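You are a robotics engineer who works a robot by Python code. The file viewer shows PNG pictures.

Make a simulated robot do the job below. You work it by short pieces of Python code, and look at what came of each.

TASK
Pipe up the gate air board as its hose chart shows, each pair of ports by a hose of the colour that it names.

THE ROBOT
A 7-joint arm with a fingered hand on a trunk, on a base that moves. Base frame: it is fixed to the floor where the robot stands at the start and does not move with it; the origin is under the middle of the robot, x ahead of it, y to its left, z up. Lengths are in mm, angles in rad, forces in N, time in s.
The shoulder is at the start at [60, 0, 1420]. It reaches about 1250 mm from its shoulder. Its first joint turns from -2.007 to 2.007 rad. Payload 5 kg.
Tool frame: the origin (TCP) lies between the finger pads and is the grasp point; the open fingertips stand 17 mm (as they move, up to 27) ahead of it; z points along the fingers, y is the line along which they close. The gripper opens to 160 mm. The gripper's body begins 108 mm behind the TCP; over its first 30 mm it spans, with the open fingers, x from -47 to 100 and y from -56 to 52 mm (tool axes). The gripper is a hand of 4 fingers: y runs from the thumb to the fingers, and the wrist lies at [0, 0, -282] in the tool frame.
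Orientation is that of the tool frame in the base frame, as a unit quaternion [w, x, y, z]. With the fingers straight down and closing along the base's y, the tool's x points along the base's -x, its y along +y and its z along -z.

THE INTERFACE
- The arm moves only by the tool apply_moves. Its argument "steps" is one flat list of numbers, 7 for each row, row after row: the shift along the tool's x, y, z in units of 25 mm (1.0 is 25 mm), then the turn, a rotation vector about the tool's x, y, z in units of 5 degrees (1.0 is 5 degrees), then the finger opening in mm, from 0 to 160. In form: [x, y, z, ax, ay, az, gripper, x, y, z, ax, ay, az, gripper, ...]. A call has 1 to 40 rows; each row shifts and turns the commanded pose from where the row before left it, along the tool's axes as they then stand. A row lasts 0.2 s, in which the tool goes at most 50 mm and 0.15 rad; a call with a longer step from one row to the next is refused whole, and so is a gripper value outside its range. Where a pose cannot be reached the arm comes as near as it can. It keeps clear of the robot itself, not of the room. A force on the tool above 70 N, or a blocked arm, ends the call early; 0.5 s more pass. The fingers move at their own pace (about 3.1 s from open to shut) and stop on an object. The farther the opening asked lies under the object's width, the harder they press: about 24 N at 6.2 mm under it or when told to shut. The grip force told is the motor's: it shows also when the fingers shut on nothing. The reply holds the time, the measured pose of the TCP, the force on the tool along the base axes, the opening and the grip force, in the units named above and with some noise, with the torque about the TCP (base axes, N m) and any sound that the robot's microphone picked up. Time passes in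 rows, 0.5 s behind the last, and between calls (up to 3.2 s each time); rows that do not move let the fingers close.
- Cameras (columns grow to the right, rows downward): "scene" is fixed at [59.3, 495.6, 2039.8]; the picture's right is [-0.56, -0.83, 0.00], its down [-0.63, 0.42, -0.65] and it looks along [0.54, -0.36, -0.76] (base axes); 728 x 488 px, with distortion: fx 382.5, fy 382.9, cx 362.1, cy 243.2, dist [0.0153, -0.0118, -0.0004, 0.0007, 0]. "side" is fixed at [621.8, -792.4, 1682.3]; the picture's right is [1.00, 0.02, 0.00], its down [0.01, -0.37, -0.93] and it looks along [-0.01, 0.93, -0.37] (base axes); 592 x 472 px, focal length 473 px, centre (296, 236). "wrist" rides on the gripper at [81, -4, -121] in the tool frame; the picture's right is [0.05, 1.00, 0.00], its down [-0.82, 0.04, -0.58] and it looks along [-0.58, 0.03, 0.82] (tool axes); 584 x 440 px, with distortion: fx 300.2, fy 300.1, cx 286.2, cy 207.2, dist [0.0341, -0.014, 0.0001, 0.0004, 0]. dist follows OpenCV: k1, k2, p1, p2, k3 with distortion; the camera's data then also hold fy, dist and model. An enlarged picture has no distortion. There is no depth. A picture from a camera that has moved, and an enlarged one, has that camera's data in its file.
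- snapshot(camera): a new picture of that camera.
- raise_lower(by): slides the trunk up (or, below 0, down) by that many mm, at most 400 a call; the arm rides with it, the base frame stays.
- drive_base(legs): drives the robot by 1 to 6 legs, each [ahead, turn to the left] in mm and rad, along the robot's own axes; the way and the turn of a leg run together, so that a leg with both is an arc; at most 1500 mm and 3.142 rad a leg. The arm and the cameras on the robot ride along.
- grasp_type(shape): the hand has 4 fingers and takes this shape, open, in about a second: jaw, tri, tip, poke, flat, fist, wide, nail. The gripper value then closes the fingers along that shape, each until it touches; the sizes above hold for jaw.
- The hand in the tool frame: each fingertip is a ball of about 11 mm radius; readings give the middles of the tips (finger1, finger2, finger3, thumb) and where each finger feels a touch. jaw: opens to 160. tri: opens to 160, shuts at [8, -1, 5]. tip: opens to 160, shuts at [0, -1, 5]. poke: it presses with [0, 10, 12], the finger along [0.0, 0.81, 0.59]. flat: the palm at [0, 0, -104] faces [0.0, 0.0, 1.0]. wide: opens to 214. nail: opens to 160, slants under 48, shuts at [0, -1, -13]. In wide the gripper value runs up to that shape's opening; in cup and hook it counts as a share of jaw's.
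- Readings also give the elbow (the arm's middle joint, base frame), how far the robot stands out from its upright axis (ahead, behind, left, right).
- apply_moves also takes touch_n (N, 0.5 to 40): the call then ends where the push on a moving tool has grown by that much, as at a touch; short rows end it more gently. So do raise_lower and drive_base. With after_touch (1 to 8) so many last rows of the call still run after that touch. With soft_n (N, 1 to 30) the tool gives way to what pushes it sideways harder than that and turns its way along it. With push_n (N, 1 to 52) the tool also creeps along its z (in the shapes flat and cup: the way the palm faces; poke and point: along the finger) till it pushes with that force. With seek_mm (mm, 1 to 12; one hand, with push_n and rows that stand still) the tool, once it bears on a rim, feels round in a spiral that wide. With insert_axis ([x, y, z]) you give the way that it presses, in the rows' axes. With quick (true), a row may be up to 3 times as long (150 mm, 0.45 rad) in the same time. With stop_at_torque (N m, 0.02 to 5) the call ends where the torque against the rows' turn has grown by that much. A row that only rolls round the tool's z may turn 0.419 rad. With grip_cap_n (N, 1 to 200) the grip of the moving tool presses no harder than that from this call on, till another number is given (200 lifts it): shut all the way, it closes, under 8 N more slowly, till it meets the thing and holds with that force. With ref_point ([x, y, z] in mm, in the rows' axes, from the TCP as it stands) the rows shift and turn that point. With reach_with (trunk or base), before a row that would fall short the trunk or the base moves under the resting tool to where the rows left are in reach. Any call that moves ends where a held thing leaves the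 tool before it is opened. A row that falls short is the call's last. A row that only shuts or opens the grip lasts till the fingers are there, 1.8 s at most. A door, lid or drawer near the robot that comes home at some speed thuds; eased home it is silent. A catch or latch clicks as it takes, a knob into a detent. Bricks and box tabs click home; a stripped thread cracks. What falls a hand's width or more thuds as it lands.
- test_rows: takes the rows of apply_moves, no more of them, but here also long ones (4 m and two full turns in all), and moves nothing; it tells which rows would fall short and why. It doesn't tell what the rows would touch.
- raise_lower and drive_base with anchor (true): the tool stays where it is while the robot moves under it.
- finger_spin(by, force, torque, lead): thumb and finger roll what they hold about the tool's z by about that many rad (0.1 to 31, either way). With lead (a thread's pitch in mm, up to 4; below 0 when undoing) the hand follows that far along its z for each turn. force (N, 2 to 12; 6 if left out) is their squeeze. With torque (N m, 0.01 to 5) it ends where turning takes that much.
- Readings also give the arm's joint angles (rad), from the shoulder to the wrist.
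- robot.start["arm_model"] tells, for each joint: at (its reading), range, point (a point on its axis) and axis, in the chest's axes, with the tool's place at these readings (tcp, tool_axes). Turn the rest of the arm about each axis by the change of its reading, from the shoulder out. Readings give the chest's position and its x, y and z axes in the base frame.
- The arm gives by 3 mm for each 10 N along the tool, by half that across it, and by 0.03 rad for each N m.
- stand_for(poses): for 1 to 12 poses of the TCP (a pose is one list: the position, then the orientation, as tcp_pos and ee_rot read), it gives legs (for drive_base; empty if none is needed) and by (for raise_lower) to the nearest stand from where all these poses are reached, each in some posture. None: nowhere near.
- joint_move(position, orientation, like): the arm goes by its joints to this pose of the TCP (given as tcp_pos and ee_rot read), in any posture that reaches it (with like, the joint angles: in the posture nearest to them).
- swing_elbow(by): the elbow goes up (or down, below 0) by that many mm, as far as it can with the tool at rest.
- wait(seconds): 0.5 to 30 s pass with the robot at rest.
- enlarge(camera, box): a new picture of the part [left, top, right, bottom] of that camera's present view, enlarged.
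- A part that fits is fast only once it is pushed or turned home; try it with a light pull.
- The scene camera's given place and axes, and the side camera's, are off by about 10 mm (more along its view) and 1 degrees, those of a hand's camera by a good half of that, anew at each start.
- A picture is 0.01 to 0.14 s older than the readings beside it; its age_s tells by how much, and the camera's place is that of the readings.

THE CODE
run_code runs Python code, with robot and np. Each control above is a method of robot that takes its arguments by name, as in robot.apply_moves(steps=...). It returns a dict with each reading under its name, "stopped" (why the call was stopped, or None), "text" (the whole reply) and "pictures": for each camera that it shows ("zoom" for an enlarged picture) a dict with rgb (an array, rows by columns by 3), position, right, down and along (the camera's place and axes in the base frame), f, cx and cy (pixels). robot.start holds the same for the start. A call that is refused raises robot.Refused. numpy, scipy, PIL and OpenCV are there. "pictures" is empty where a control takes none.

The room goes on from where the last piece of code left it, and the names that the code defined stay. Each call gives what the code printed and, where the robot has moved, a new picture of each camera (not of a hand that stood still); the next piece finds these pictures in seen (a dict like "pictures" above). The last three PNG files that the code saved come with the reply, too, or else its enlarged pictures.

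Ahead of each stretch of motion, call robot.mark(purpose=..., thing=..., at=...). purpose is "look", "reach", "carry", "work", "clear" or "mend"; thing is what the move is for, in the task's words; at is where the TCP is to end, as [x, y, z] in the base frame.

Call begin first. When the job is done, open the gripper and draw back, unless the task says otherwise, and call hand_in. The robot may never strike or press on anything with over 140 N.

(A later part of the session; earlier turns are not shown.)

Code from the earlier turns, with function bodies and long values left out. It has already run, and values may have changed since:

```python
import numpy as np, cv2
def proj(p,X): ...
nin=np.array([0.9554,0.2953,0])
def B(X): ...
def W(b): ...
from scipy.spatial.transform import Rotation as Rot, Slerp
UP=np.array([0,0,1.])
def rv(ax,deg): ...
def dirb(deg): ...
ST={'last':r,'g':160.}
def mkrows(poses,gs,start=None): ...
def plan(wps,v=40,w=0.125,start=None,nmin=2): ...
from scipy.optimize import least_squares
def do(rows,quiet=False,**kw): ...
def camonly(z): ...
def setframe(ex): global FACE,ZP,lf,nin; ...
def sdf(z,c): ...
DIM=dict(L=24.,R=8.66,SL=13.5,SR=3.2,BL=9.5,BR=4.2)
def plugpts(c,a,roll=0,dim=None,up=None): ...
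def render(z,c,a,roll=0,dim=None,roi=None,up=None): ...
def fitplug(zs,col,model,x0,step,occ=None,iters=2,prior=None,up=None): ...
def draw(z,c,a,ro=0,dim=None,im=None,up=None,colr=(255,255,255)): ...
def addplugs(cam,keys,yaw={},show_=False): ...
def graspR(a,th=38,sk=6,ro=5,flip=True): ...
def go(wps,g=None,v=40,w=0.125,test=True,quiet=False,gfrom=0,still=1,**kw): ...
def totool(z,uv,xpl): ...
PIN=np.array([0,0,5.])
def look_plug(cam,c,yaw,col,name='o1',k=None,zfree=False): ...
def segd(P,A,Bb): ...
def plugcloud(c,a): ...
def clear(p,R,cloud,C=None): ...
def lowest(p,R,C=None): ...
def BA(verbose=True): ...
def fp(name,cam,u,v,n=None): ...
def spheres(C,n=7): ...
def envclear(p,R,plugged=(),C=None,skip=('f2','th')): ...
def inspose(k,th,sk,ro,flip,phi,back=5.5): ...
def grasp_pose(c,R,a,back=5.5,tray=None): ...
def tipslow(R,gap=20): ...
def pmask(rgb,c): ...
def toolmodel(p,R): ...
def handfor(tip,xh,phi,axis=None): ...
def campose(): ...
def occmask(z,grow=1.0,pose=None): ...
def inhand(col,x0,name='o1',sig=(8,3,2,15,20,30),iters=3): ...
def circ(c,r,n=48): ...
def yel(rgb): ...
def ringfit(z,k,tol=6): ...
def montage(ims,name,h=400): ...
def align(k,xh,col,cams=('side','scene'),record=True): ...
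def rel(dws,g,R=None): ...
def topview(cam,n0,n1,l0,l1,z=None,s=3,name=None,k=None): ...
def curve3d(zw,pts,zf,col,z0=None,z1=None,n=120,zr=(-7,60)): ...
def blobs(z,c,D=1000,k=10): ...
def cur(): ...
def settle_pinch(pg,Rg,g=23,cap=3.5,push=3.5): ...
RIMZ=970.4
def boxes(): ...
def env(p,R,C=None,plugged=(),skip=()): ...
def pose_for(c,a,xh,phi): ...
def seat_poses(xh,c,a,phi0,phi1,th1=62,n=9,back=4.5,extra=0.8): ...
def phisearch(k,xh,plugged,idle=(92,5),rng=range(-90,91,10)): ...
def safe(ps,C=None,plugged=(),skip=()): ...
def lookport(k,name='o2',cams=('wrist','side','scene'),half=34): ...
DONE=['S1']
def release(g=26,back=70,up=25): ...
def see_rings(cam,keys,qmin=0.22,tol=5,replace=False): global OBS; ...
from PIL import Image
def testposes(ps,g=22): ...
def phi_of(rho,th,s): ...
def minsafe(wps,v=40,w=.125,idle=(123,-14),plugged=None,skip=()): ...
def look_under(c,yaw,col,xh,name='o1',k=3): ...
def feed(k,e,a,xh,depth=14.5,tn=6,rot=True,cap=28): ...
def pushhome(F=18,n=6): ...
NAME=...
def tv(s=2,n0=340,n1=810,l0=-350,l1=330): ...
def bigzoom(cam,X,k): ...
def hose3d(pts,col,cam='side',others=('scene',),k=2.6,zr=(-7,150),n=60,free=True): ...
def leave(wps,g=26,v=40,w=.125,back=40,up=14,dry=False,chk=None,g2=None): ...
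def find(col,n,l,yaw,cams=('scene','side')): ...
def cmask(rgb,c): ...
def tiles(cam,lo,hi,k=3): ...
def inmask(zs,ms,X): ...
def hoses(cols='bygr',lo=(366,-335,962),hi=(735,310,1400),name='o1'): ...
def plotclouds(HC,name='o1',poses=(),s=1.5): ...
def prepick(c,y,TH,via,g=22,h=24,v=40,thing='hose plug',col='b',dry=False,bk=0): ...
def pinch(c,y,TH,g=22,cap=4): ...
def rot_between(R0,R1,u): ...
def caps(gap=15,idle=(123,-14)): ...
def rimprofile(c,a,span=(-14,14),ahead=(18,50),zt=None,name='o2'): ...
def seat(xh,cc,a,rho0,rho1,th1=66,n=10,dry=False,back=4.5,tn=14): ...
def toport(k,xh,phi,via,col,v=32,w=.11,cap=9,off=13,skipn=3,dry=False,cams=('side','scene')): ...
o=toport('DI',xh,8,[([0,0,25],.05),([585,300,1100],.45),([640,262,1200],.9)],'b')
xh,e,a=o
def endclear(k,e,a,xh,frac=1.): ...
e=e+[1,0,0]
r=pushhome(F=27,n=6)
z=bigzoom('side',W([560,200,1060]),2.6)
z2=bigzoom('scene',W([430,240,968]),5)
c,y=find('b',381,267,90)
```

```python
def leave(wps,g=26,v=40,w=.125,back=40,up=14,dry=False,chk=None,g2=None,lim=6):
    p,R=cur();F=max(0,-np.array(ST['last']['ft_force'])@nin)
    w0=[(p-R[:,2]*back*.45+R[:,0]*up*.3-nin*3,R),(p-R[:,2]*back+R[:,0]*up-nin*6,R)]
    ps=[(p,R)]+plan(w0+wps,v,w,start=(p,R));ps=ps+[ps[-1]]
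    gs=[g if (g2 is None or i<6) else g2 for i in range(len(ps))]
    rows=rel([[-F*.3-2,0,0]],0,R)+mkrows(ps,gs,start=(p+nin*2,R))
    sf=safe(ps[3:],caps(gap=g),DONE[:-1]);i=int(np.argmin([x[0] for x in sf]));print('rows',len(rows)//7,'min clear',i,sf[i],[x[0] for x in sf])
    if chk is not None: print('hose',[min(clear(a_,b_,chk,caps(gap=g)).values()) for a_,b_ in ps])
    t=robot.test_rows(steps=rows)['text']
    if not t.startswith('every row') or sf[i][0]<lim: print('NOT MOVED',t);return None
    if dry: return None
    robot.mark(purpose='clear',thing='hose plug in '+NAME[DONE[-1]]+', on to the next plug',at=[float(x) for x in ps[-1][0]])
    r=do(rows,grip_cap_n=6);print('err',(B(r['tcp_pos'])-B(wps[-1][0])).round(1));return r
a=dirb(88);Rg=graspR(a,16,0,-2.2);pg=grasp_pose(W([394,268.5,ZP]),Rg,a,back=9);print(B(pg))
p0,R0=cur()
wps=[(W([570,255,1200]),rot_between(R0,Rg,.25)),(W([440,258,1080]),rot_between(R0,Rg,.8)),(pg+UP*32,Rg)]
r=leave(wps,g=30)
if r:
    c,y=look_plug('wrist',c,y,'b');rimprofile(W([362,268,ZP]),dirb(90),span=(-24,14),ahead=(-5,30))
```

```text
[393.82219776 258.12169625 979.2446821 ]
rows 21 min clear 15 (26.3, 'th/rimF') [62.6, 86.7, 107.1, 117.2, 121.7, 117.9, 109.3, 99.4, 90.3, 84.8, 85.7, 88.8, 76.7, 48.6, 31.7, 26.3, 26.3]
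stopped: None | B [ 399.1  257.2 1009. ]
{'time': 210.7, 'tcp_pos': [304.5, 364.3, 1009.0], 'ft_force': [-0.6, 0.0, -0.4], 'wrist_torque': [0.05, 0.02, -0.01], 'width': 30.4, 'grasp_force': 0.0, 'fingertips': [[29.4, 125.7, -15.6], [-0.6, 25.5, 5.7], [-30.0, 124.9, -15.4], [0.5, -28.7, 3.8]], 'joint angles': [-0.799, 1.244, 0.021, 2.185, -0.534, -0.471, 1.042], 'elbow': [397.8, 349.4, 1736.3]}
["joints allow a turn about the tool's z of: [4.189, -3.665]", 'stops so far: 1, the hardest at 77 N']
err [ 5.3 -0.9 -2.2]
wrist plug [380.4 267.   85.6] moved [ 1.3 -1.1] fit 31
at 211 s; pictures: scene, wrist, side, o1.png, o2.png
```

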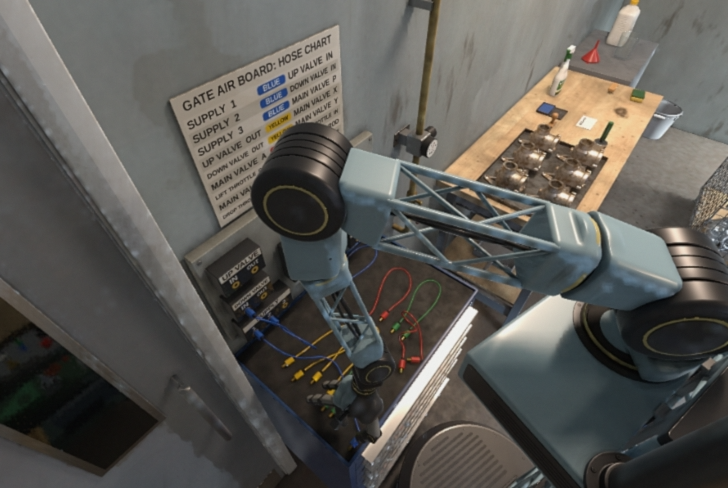

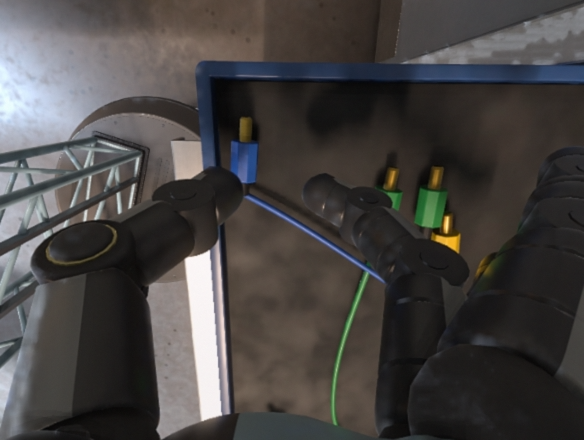

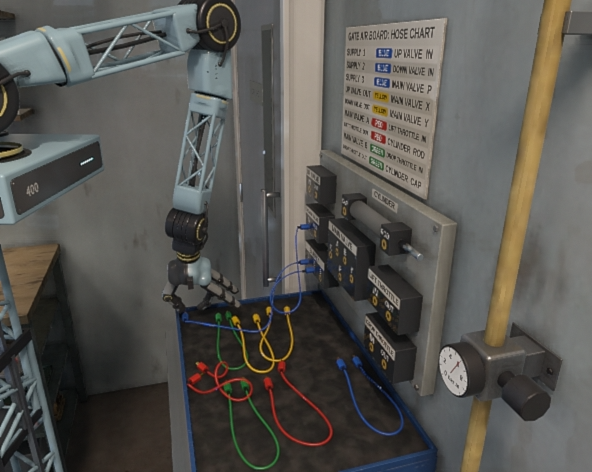

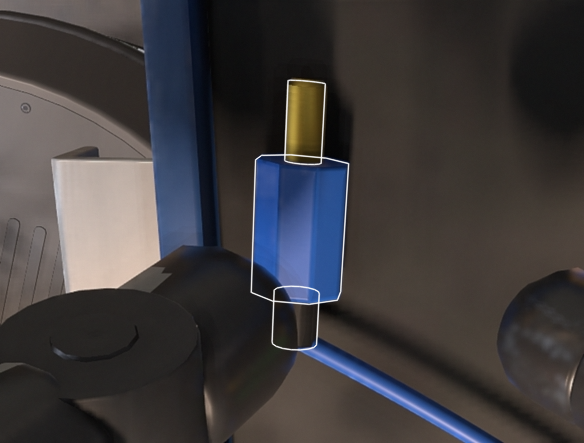

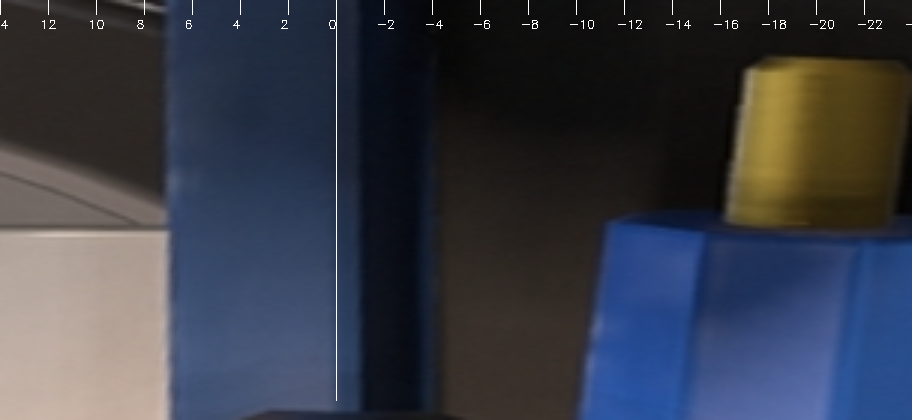

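```python
def leave(wps,g=26,v=40,w=.125,back=40,up=14,dry=False,chk=None,g2=None,lim=6):
    p,R=cur();F=max(0,-np.array(ST['last']['ft_force'])@nin)
    w0=[(p-R[:,2]*back*.45+R[:,0]*up*.3-nin*3,R),(p-R[:,2]*back+R[:,0]*up-nin*6,R)]
    ps=[(p,R)]+plan(w0+wps,v,w,start=(p,R));ps=ps+[ps[-1]]
    gs=[g if (g2 is None or i<6) else g2 for i in range(len(ps))]
    rows=rel([[-F*.55,0,0]],0,R)+mkrows(ps,gs,start=(p+nin*F*.07,R))
    sf=safe(ps[3:],caps(gap=g),DONE[:-1]);i=int(np.argmin([x[0] for x in sf]));print('rows',len(rows)//7,'min clear',i,sf[i],[x[0] for x in sf])
    if chk is not None: print('hose',[min(clear(a_,b_,chk,caps(gap=g)).values()) for a_,b_ in ps])
    t=robot.test_rows(steps=rows)['text']
    if not t.startswith('every row') or sf[i][0]<lim: print('NOT MOVED',t);return None
    if dry: return None
    robot.mark(purpose='clear',thing='hose plug in '+NAME[DONE[-1]]+', on to the next plug',at=[float(x) for x in ps[-1][0]])
    r=do(rows,grip_cap_n=6);print('err',(B(r['tcp_pos'])-B(wps[-1][0])).round(1));return r
z0=pg[2];l0=257.3
wps=[(W([393,l0,z0+17]),Rg),(W([396,l0,z0+11.5]),Rg),(W([406,l0,z0+3]),Rg),(W([418,l0,z0+2]),Rg)]
robot.mark(purpose='work',thing='blue hose plug: sweep it off the rim',at=[float(x) for x in wps[-1][0]])
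r=go(wps,g=30,v=5,touch_n=9)
c,y=look_plug('wrist',W([406,266,ZP]),80,'b')
```

```text
stopped: stopped in row 8: the force on the tool changed by as much as was asked; the commanded pose now lies on the row's line, as far along as the tool got | B [398.4 258.2 986. ]
{'time': 212.9, 'tcp_pos': [303.5, 365.0, 986.0], 'ft_force': [-2.5, -1.5, 6.5], 'wrist_torque': [-0.04, 0.13, 0.02], 'width': 29.5, 'grasp_force': 0.0, 'fingertips': [[29.4, 125.7, -15.6], [-0.6, 25.5, 5.7], [-30.0, 124.9, -15.4], [0.5, -28.7, 3.8]], 'joint angles': [-0.775, 1.293, 0.037, 2.135, -0.55, -0.445, 1.038], 'elbow': [408.4, 350.0, 1713.2]}
['touch: [-, -, -, [-2.1, -19.5, 11.3]]', "joints allow a turn about the tool's z of: [4.189, -3.665]", 'stops so far: 1, the hardest at 77 N', "stopped in row 8: the force on the tool changed by as much as was asked; the commanded pose now lies on the row's line, as far along as the tool got"]
err [-19.6   0.9   4.8] [-0.08  0.33 -0.01]
wrist plug [456.7 239.9  13.6] moved [ 50.7 -26.1] fit 1
at 213 s; pictures: scene, wrist, side, o1.png
```

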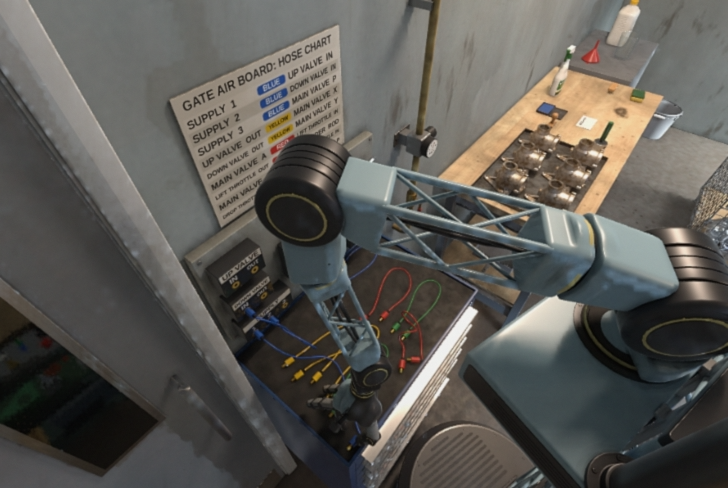

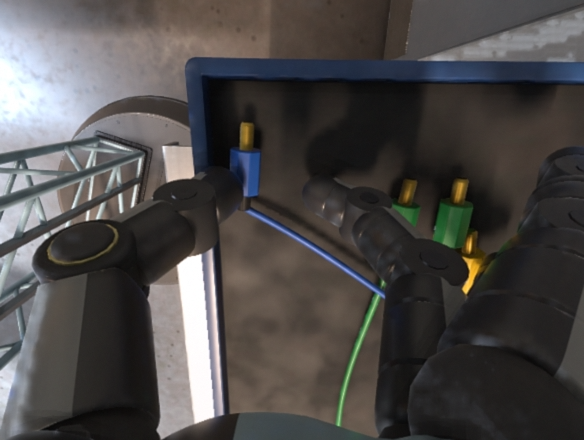

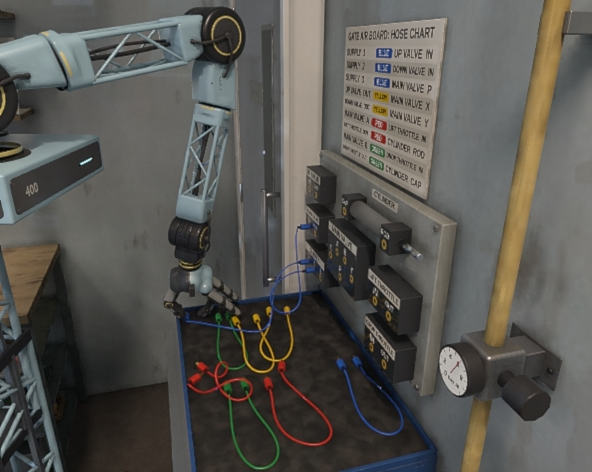

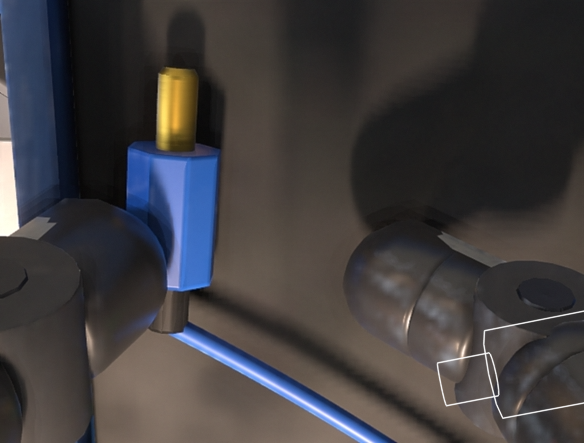

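```python
r=do(rel([[0,0,2],[2.5,0,.8],[3,0,0],[3,0,-.5],[3,0,-1],[3,0,-1.3],[3,0,-1.3],[3,0,-1],[2,0,-.5],[0,0,0]],30),touch_n=12)
c,y=look_plug('scene',W([402,266,ZP]),80,'b');c,y=look_plug('wrist',c,y,'b')
```

```text
stopped: None | B [418.9 257.8 983.2]
{'time': 215.3, 'tcp_pos': [323.2, 370.8, 983.2], 'ft_force': [-3.9, -1.7, 8.9], 'wrist_torque': [-0.08, 0.23, -0.01], 'width': 30.1, 'grasp_force': 0.1, 'fingertips': [[29.4, 125.7, -15.6], [-0.6, 25.5, 5.7], [-30.0, 124.9, -15.4], [-0.2, -29.7, 3.8]], 'joint angles': [-0.728, 1.29, 0.058, 2.098, -0.59, -0.391, 1.044], 'elbow': [421.6, 329.4, 1714.7]}
['touch: [-, -, -, [-2.5, -21.6, 11.4]]', "joints allow a turn about the tool's z of: [4.363, -3.84]", 'stops so far: 1, the hardest at 77 N']
scene plug [401.6 267.7  86.9] moved [-0.4  1.7] fit 234
wrist plug [402.  265.7  84.6] moved [ 0.4 -2. ] fit 27
at 216 s; pictures: scene, wrist, side, o1.png
```

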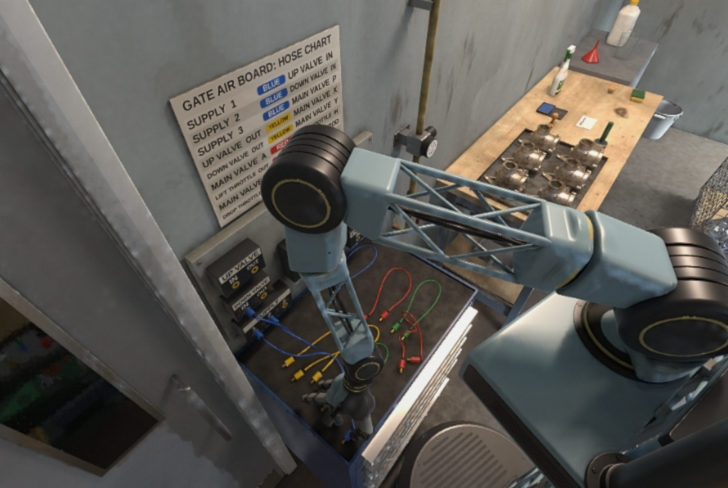

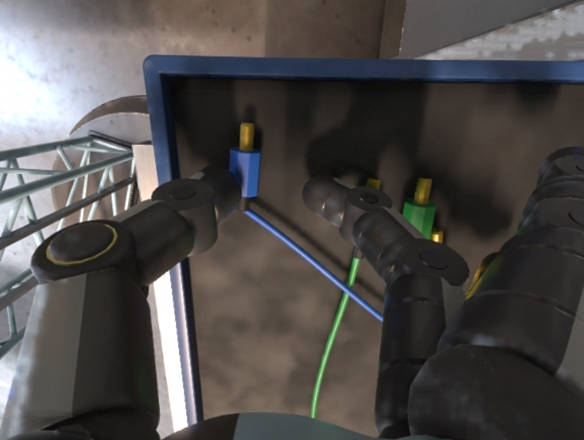

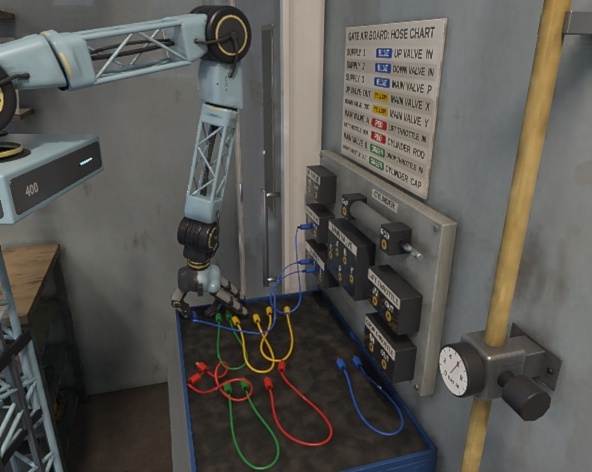

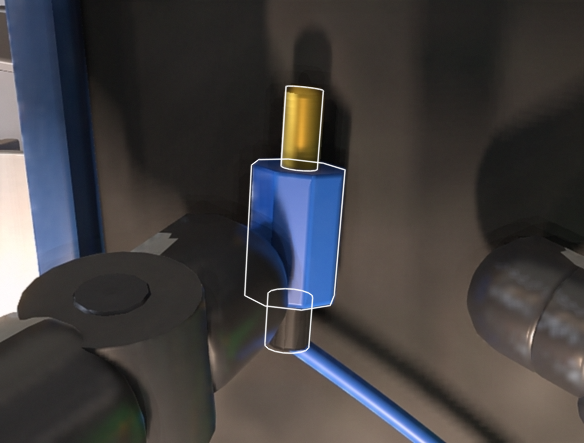

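```python
def torest(xh,cr,a,rho,via,v=22,w=.1,lift=12,col='b',thing='hose plug'):
    p,R=cur();ph,Rh=pose_for(cr+UP*7,a,xh,rho)
    w2=[((W(b) if np.linalg.norm(b)>300 else p+W(b)),rot_between(R,Rh,u)) for b,u in via]+[(ph,Rh)]
    ps=plan([(p+UP*lift,R)],v=6)[:-1];ps+=plan(w2,v=v,w=w,start=ps[-1]);ps+=[ps[-1]]
    C={k:v_ for k,v_ in caps(idle=(107,-2)).items() if k in('cam','palm','f1')};sf=safe(ps,C,DONE);i=int(np.argmin([x[0] for x in sf]));print(len(ps),'min',i,sf[i])
    rows=mkrows(ps,[0]*len(ps),start=(p,R));t=robot.test_rows(steps=rows)['text']
    if not t.startswith('every') or sf[i][0]<6: print('not moved',t[:300]);return None
    robot.mark(purpose='carry',thing=thing+': onto a rest to deepen the grip',at=[float(x) for x in ph])
    r=do(rows)
    if r['stopped']: return None
    return inhand(col,xh,sig=(4,2,2,10,8,30))
TH=16;a=dirb(y);Rg=graspR(a,TH,0,-2.2);pg=grasp_pose(c,Rg,a,back=4);p0,R0=cur()
robot.mark(purpose='reach',thing='blue hose (plug for UP VALVE IN)',at=[float(x) for x in pg])
r=go([(p0+W([-4,0,6]),R0),(pg+UP*7,Rg)],g=26,v=6,still=0,quiet=True)
c,y=look_plug('wrist',c,y,'b')
xh=pinch(c,y,TH,g=23)
if xh is not None:
    xh=torest(xh,W([445,320.8,RIMZ+8.4]),nin,-12,[([418,290,1002],.45)],thing='blue hose plug')
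    if xh is not None: p,R=cur();hc,ha,_,_=toolmodel(p,R)(xh);print(B(hc));rimprofile(hc,nin)
```

```text
wrist plug [411.9 266.5  83.2] moved [9.8 0.9] fit 20
stopped: None | B [411.  261.2 979.1]
{'time': 220.3, 'tcp_pos': [314.7, 371.7, 979.1], 'ft_force': [1.8, -0.2, 5.3], 'wrist_torque': [0.03, -0.24, 0.03], 'width': 13.7, 'grasp_force': 3.8, 'fingertips': [[30.1, 116.7, -7.9], [-0.1, 14.7, 6.1], [-29.9, 120.0, -10.5], [-0.6, -18.6, 2.8]], 'joint angles': [-0.766, 1.306, 0.044, 2.121, -0.487, -0.466, 1.054], 'elbow': [413.9, 342.3, 1704.0]}
['mean force: [0.77, 0.37, 2.44]', 'touch: [-, [-2.5, 10.4, 11.7], [-33.9, 114.0, -4.4], [-1.0, -8.2, 7.8]]', "joints allow a turn about the tool's z of: [4.189, -3.491]", 'stops so far: 1, the hardest at 77 N']
xh [ 2.8  0.3 14.  16.2  0.   0. ] [ 2.8  0.3 14. ]
21 min 0 (16.2, 'f1/tray')
stopped: stopped in row 21: the held thing left the tool; the commanded pose is now the measured one | B [438.1 325.4 996.4]
{'time': 225.8, 'tcp_pos': [321.4, 441.0, 996.4], 'ft_force': [-0.1, -0.7, 1.4], 'wrist_torque': [-0.01, -0.01, -0.01], 'width': 0.0, 'grasp_force': 2.5, 'fingertips': [[29.8, 123.2, -14.0], [0.1, 11.4, 7.2], [-30.6, 124.4, -14.3], [-0.1, -12.9, 5.1]], 'joint angles': [-1.484, 1.299, -0.269, 1.946, 1.093, -0.086, 1.545], 'elbow': [115.5, 489.6, 1712.4]}
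['touch: [-, [-2.3, 6.0, 12.5], -, [-2.2, -4.8, 12.2]]', "joints allow a turn about the tool's z of: [2.443, -5.061]", 'stops so far: 1, the hardest at 77 N', 'stopped in row 21: the held thing left the tool; the commanded pose is now the measured one']
at 226 s; pictures: scene, wrist, side, o1.png
```

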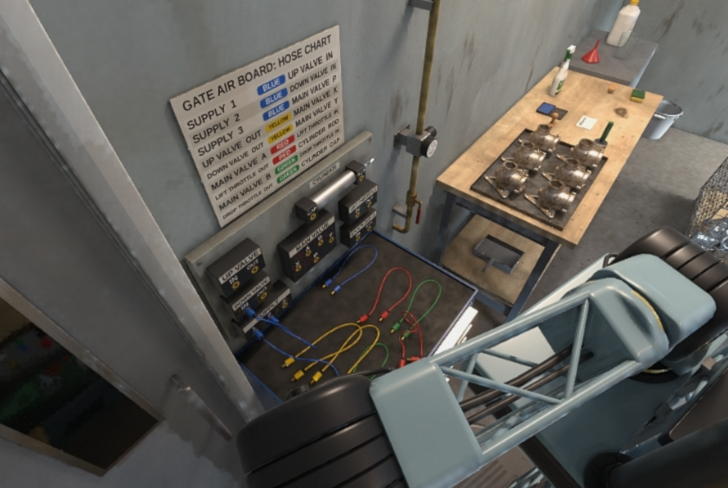

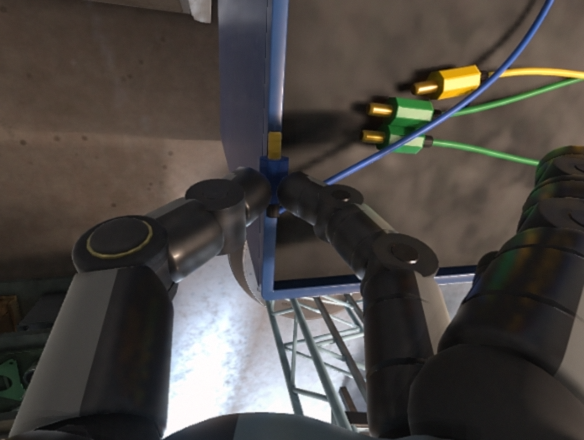

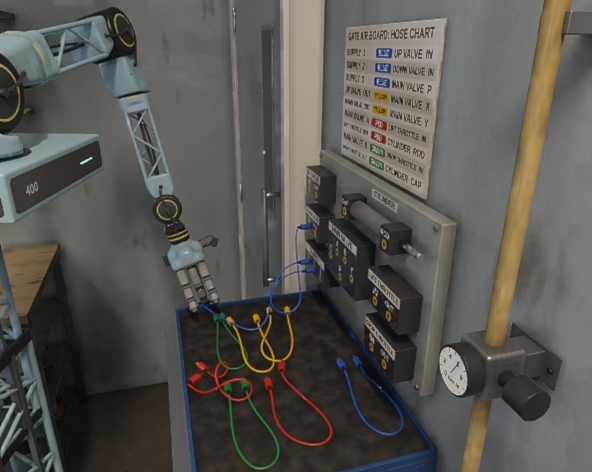

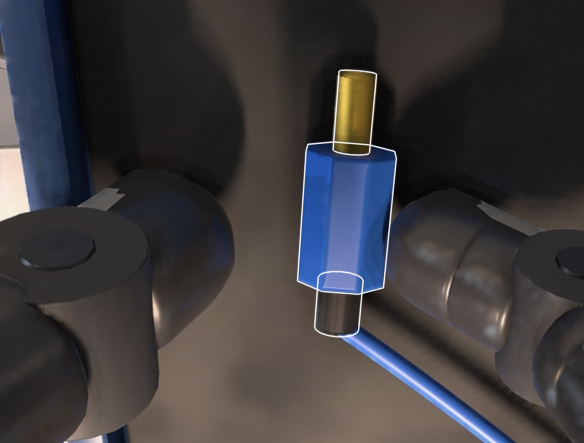

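```python
p,R=cur();X=p+R@[2,0,18];print(B(X))
z=bigzoom('wrist',X,3.5);z2=bigzoom('side',X,14)
xh=inhand('b',np.array([2,0,19,16,0,0.]),sig=(5,2,4,10,8,30),name='o1');hc,ha,_,_=toolmodel(p,R)(xh);print(B(hc))
ims=[(255*(z['rgb']/255.)**.55).astype(np.uint8),(255*(z2['rgb']/255.)**.7).astype(np.uint8)];montage(ims,'o3',h=600);rimprofile(hc,nin,ahead=(20,55))
```

```text
[442.08724965 320.49140986 980.59448785]
in hand [-0.8 -0.1 19.2 16.7 -0.7  0.9] fit 74 tip [465.4 320.6 978.1] pitch -1.3 yaw 0.8
[439.69369638 320.21143551 978.68264289]
at 226 s; pictures: o1.png, o3.png, o2.png
```

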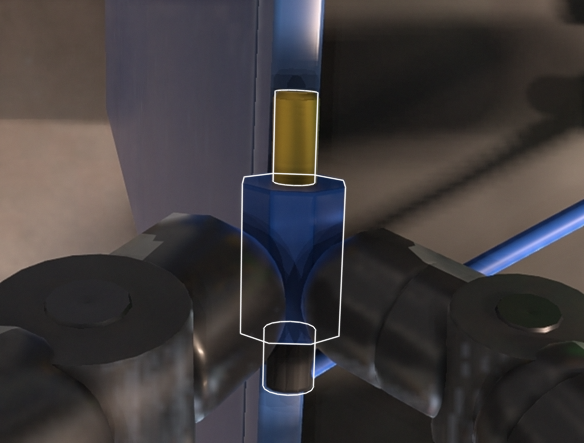

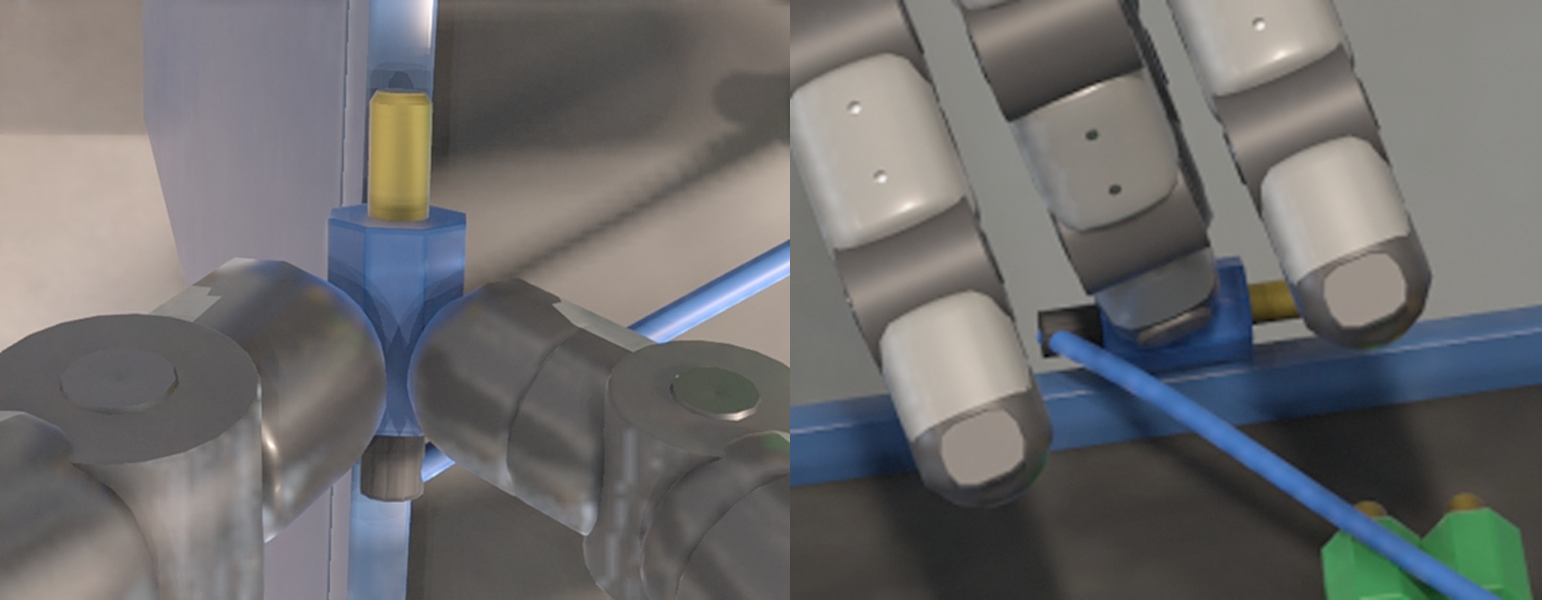

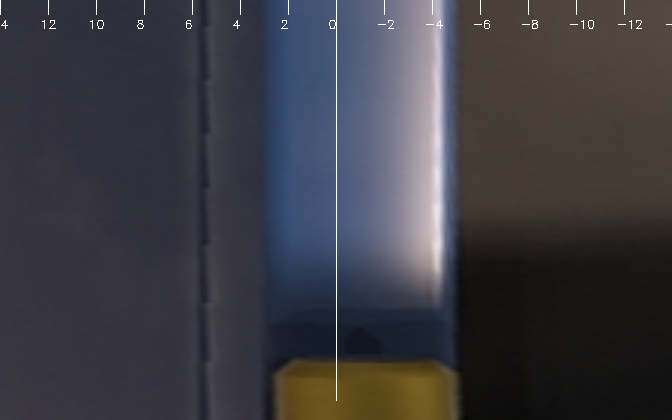

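```python
cc=W([439.8,319.8,RIMZ+8.2]);a=nin
def xof(back,v,th,sk=-1.,y=0.):
    t=np.radians(th);return np.r_[PIN+back*np.array([np.cos(t),0,np.sin(t)])+v*np.array([-np.sin(t),0,np.cos(t)])+[0,y,0],th,sk,0]
p0,R0=cur();ps=[];gs=[]
for g_,v_,b_ in [(6,13,3.4),(9.2,11.2,3.6),(12.4,8.6,3.9),(15.6,5,4.2),(18.8,1.5,4.6),(18.8,.3,5),(18.8,.3,5),(0,.3,5)]:
    ps.append(pose_for(cc,a,xof(b_,v_,16.5),phi_of(-12,16.5,-1)));gs.append(g_)
print((B(ps[0][0])-B(p0)).round(1),np.degrees(Rot.from_matrix(ps[0][1]@R0.T).as_rotvec()).round(1))
sp,xe=seat_poses(xof(5,.3,16.5),cc,a,phi_of(-12,16.5,-1),phi_of(-15,66,-1),th1=66,n=9,back=5,extra=1.2)
print(robot.test_rows(steps=mkrows(ps+sp,gs+[0]*9,start=(p0,R0)))['text'][:30],lowest(*sp[-1],caps(idle=(117,-9))))
robot.mark(purpose='mend',thing='blue hose plug: work the tips down its sides on the rim',at=[float(x) for x in sp[-1][0]])
r=do(mkrows(ps,gs,start=(p0,R0)),grip_cap_n=2)
xh=inhand('b',xof(5,.3,16.5),sig=(4,2,3,6,8,30))
```

```text
[-0.3 -0.3 -1. ] [ 0.3 -1.1 -1.1]
every row is in reach
fingerti {'f2': 11.3, 'th': 0.4, 'f1': 69.9, 'f3': 16.8, 'cam': 96.9, 'palm': 10.9}
stopped: None | B [434.8 322.5 983.6]
{'time': 228.3, 'tcp_pos': [319.1, 437.3, 983.6], 'ft_force': [0.2, 0.4, -0.8], 'wrist_torque': [-0.01, -0.01, 0.01], 'width': 9.2, 'grasp_force': 2.6, 'fingertips': [[29.6, 117.3, -7.1], [0.1, 18.6, 6.9], [-30.4, 118.4, -10.1], [0.2, -16.4, 4.2]], 'joint angles': [-1.477, 1.325, -0.253, 1.93, 1.108, -0.113, 1.562], 'elbow': [116.2, 492.4, 1697.4]}
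['mean force: [0.21, -0.48, 0.33]', 'touch: [-, [-1.9, 11.4, 3.3], -, [1.4, -6.9, 0.4]]', "joints allow a turn about the tool's z of: [2.443, -4.887]", 'stops so far: 1, the hardest at 77 N']
in hand [ -2.3   2.7   4.2  16.  -10.1  16.8] fit 113 tip [458.6 322.  978.8] pitch -1.6 yaw 8.8
at 228 s; pictures: scene, wrist, side, o1.png
```

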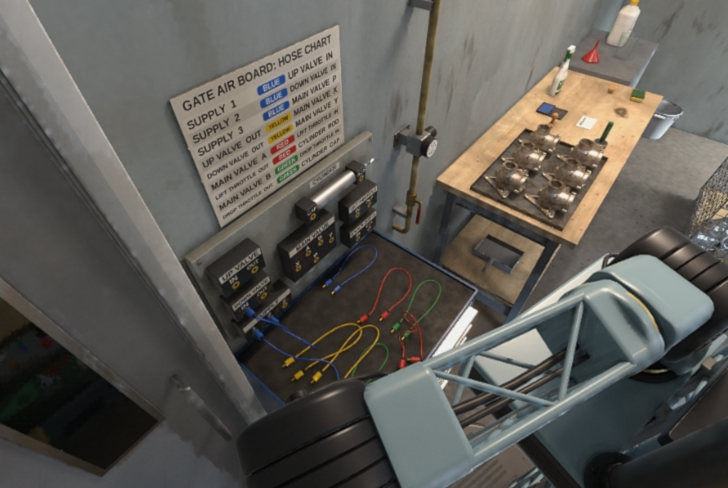

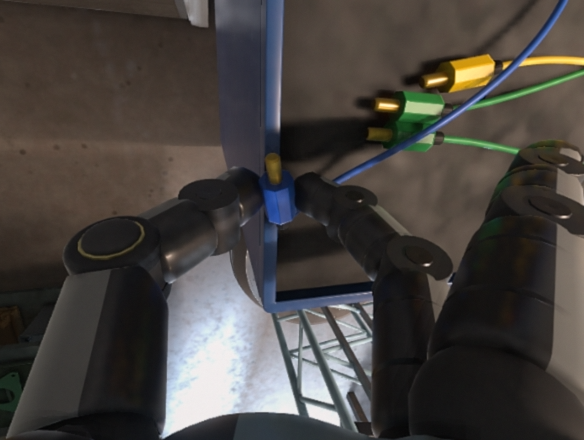

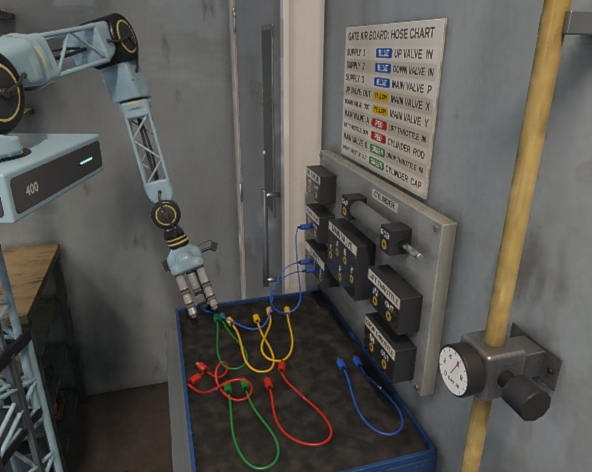

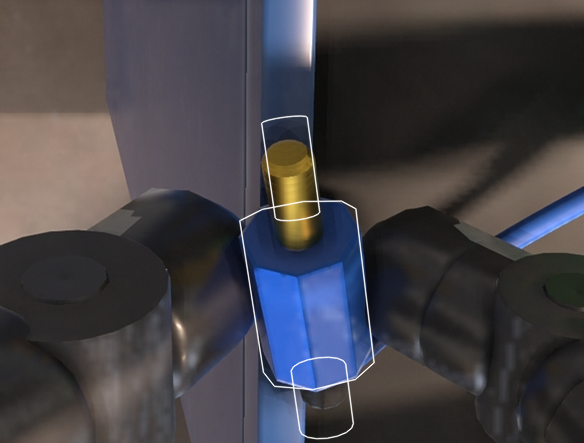

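```python
p,R=cur();X=p+R@[0,0,3]
zw=bigzoom('wrist',X,3.5);zs=bigzoom('side',X,14)
def showfit(x,zs_,name='o1',h=600,gam=.6):
    p,R=cur();ims=[]
    for z in zs_:
        zz=dict(z);zz['rgb']=(255*(z['rgb']/255.)**gam).astype(np.uint8);ims.append(draw(zz,*toolmodel(p,R)(np.array(x,float)),up=-R[:,1]))
    montage(ims,name,h=h)
montage([(255*(z['rgb']/255.)**.6).astype(np.uint8) for z in (zw,zs)],'o2',h=600)
showfit([-2,2,2,-18,-10,16],[zw,zs])
```

```text
at 228 s; pictures: o2.png, o1.png
```

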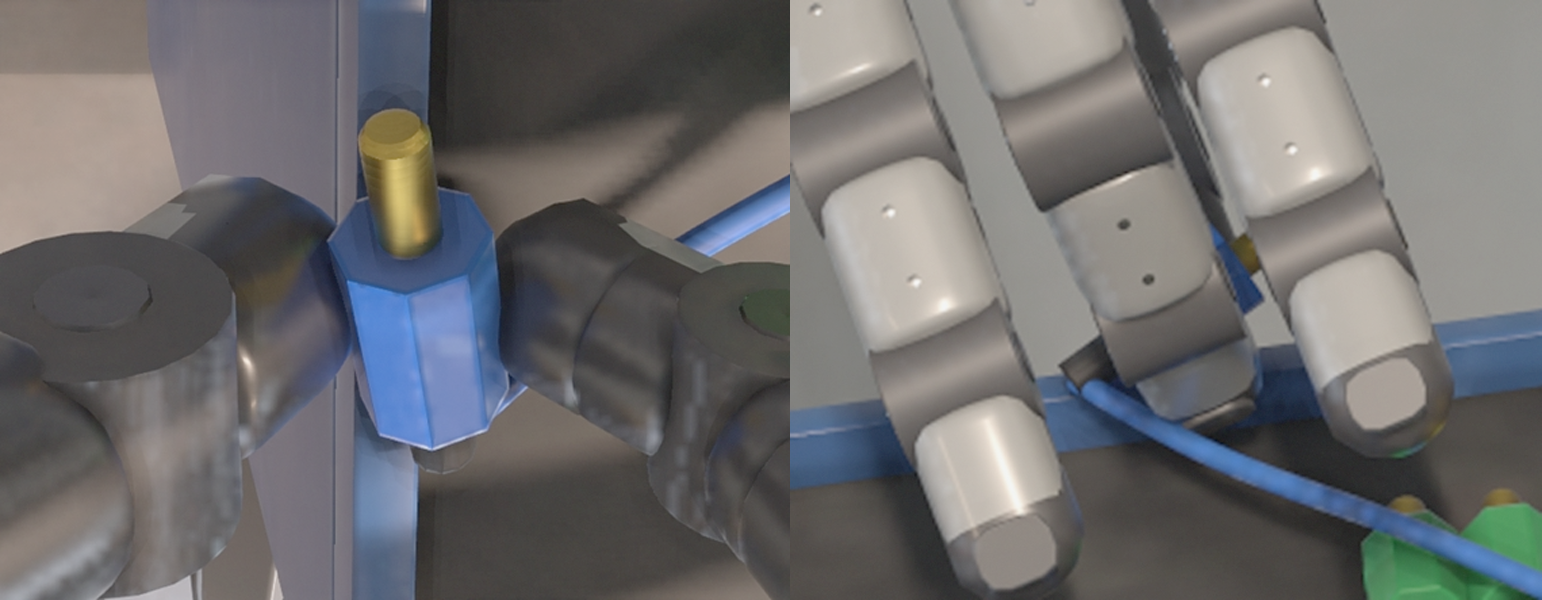

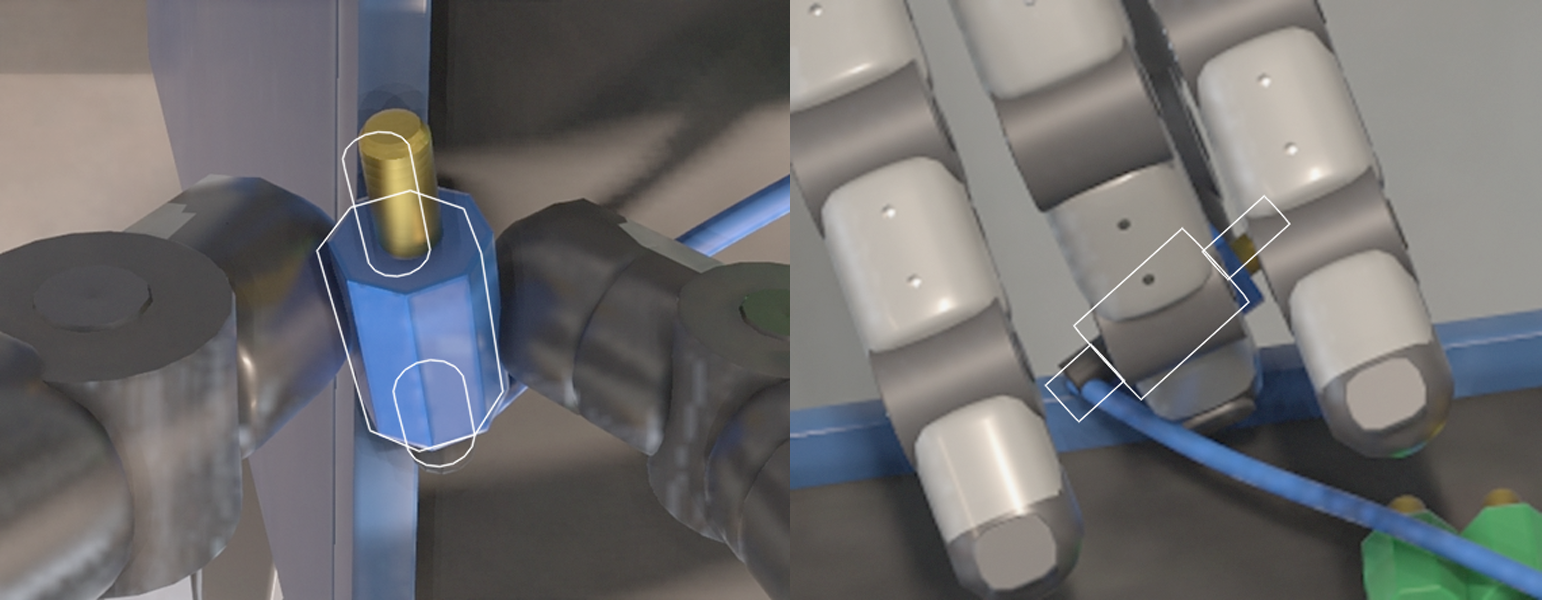

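```python
sw=zw['rgb'].shape[0]/600;ss=zs['rgb'].shape[0]/600;w1=int(zw['rgb'].shape[1]/sw)
p,R=cur();md=toolmodel(p,R)
def res(x):
    c,a,_,_=md(np.r_[x[:5],0]);o=list((proj(zw,c+a*25.7)-np.array([393,128])*sw))+list((proj(zw,c+a*12)-np.array([412,238])*sw))
    o+=list((proj(zs,c-a*22)-np.array([1068-w1,378])*ss-x[5:7]))+list((proj(zs,c+a*12)-np.array([1237-w1,260])*ss-x[5:7]))+list(x[5:7]*.3);return o
s=least_squares(res,[0,2,2,-13,-7,0,0]);print(s.x.round(1),np.round(s.fun,1));xh=np.r_[s.x[:5],16]
c,a,_,_=md(xh);print('centre',B(c).round(1),'boot tip',B(c-a*22).round(1),'rear',B(c-a*12).round(1),'pinch',B(p+R@PIN).round(1));showfit(xh,[zw,zs])
```

```text
[ -0.2   3.2  -0.2 -10.8  -9.5  -7.6  -0.8] [ 0.  -0.3  0.1 -0.1 -0.2  0.3 -0.5 -0.4 -2.3 -0.2]
centre [434.  318.6 984.3] boot tip [414.6 313.4 975.3] rear [423.4 315.7 979.4] pinch [435.7 320.6 978.9]
at 228 s; pictures: o1.png
```

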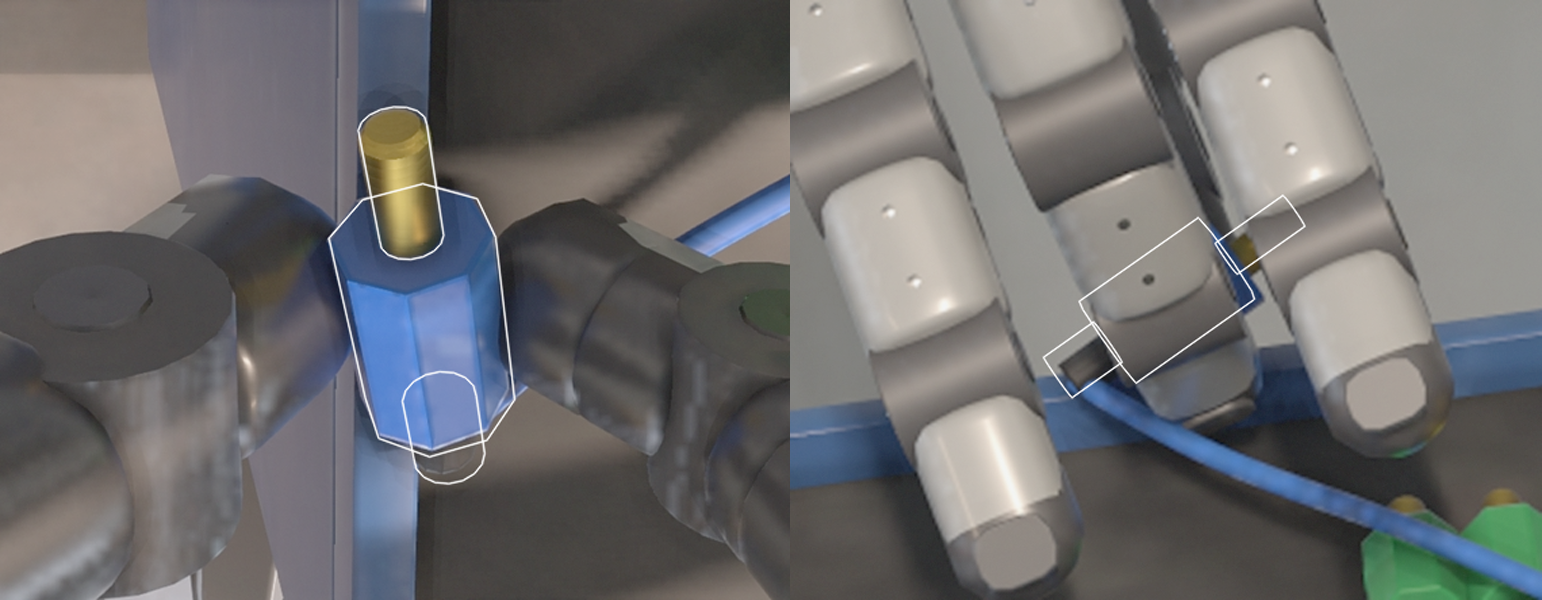

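```python
p0,R0=cur();RL=319.3
def posePin(P,th,rho,yaw=0):
    a=dirb(yaw);R=rv(a,rho)@graspR(a,th,0,0);return P-R@PIN,R
P0=p0+R0@PIN;print(B(P0),np.degrees(Rot.from_matrix(posePin(P0,16.5,-12,-1)[1]@R0.T).as_rotvec()).round(1))
ps=[]
ps.append(posePin(P0+W([0,.7,1.5]),17,-13,-3));ps.append(posePin(P0+W([0,1.3,2.2]),19,-15,-6));ps.append(posePin(P0+W([0,1.5,1.5]),23,-16,-8))
for u in np.arange(1,9)/8:
    ps.append(posePin(W([435.7,322-1.6*u,RIMZ+9-5.2*u**1.3]),23+40*u,-16-5*u,-8+1.5*u))
ps.append(ps[-1])
print(env(*ps[-1],caps(idle=(117,-9)),DONE,skip=()))
rows=mkrows(ps,[0]*len(ps),start=(p0,R0));t=robot.test_rows(steps=rows)['text'];print(t[:30])
if t.startswith('every'): r=do(rows,grip_cap_n=1.5,touch_n=10)
p,R=cur();X=p+R@[0,0,3];zw=bigzoom('wrist',X,3.5);zs=bigzoom('side',X,14);showfit(xof(.8,-5,60,-7,2),[zw,zs])
```

```text
[435.69072104 320.64560544 978.8516741 ] [-0.2 -0.   0.2]
{'f2': (3.3, 'rimL'), 'th': (6.2, 'rimL'), 'f1': (72.3, 'rimF'), 'f3': (20.0, 'rimF'), 'cam': (99.0, 'rimL'), 'palm': (40.7, 'rimL')}
every row is in reach
fingerti
stopped: None | B [432.4 324.5 975.4]
{'time': 232.7, 'tcp_pos': [316.2, 438.5, 975.4], 'ft_force': [-1.5, 2.1, 0.7], 'wrist_torque': [0.01, -0.04, 0.02], 'width': 6.8, 'grasp_force': 1.1, 'fingertips': [[29.8, 118.9, -9.8], [0.0, 13.4, 5.9], [-30.0, 118.0, -9.3], [0.3, -13.1, 5.1]], 'joint angles': [-1.58, 1.625, -0.009, 1.745, 1.457, -1.141, 1.417], 'elbow': [57.5, 495.7, 1550.9]}
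['touch: [-, -, -, [-2.0, -4.5, 7.5]]', "joints allow a turn about the tool's z of: [1.571, -4.363]", 'stops so far: 1, the hardest at 77 N']
at 233 s; pictures: scene, wrist, side, o1.png
```

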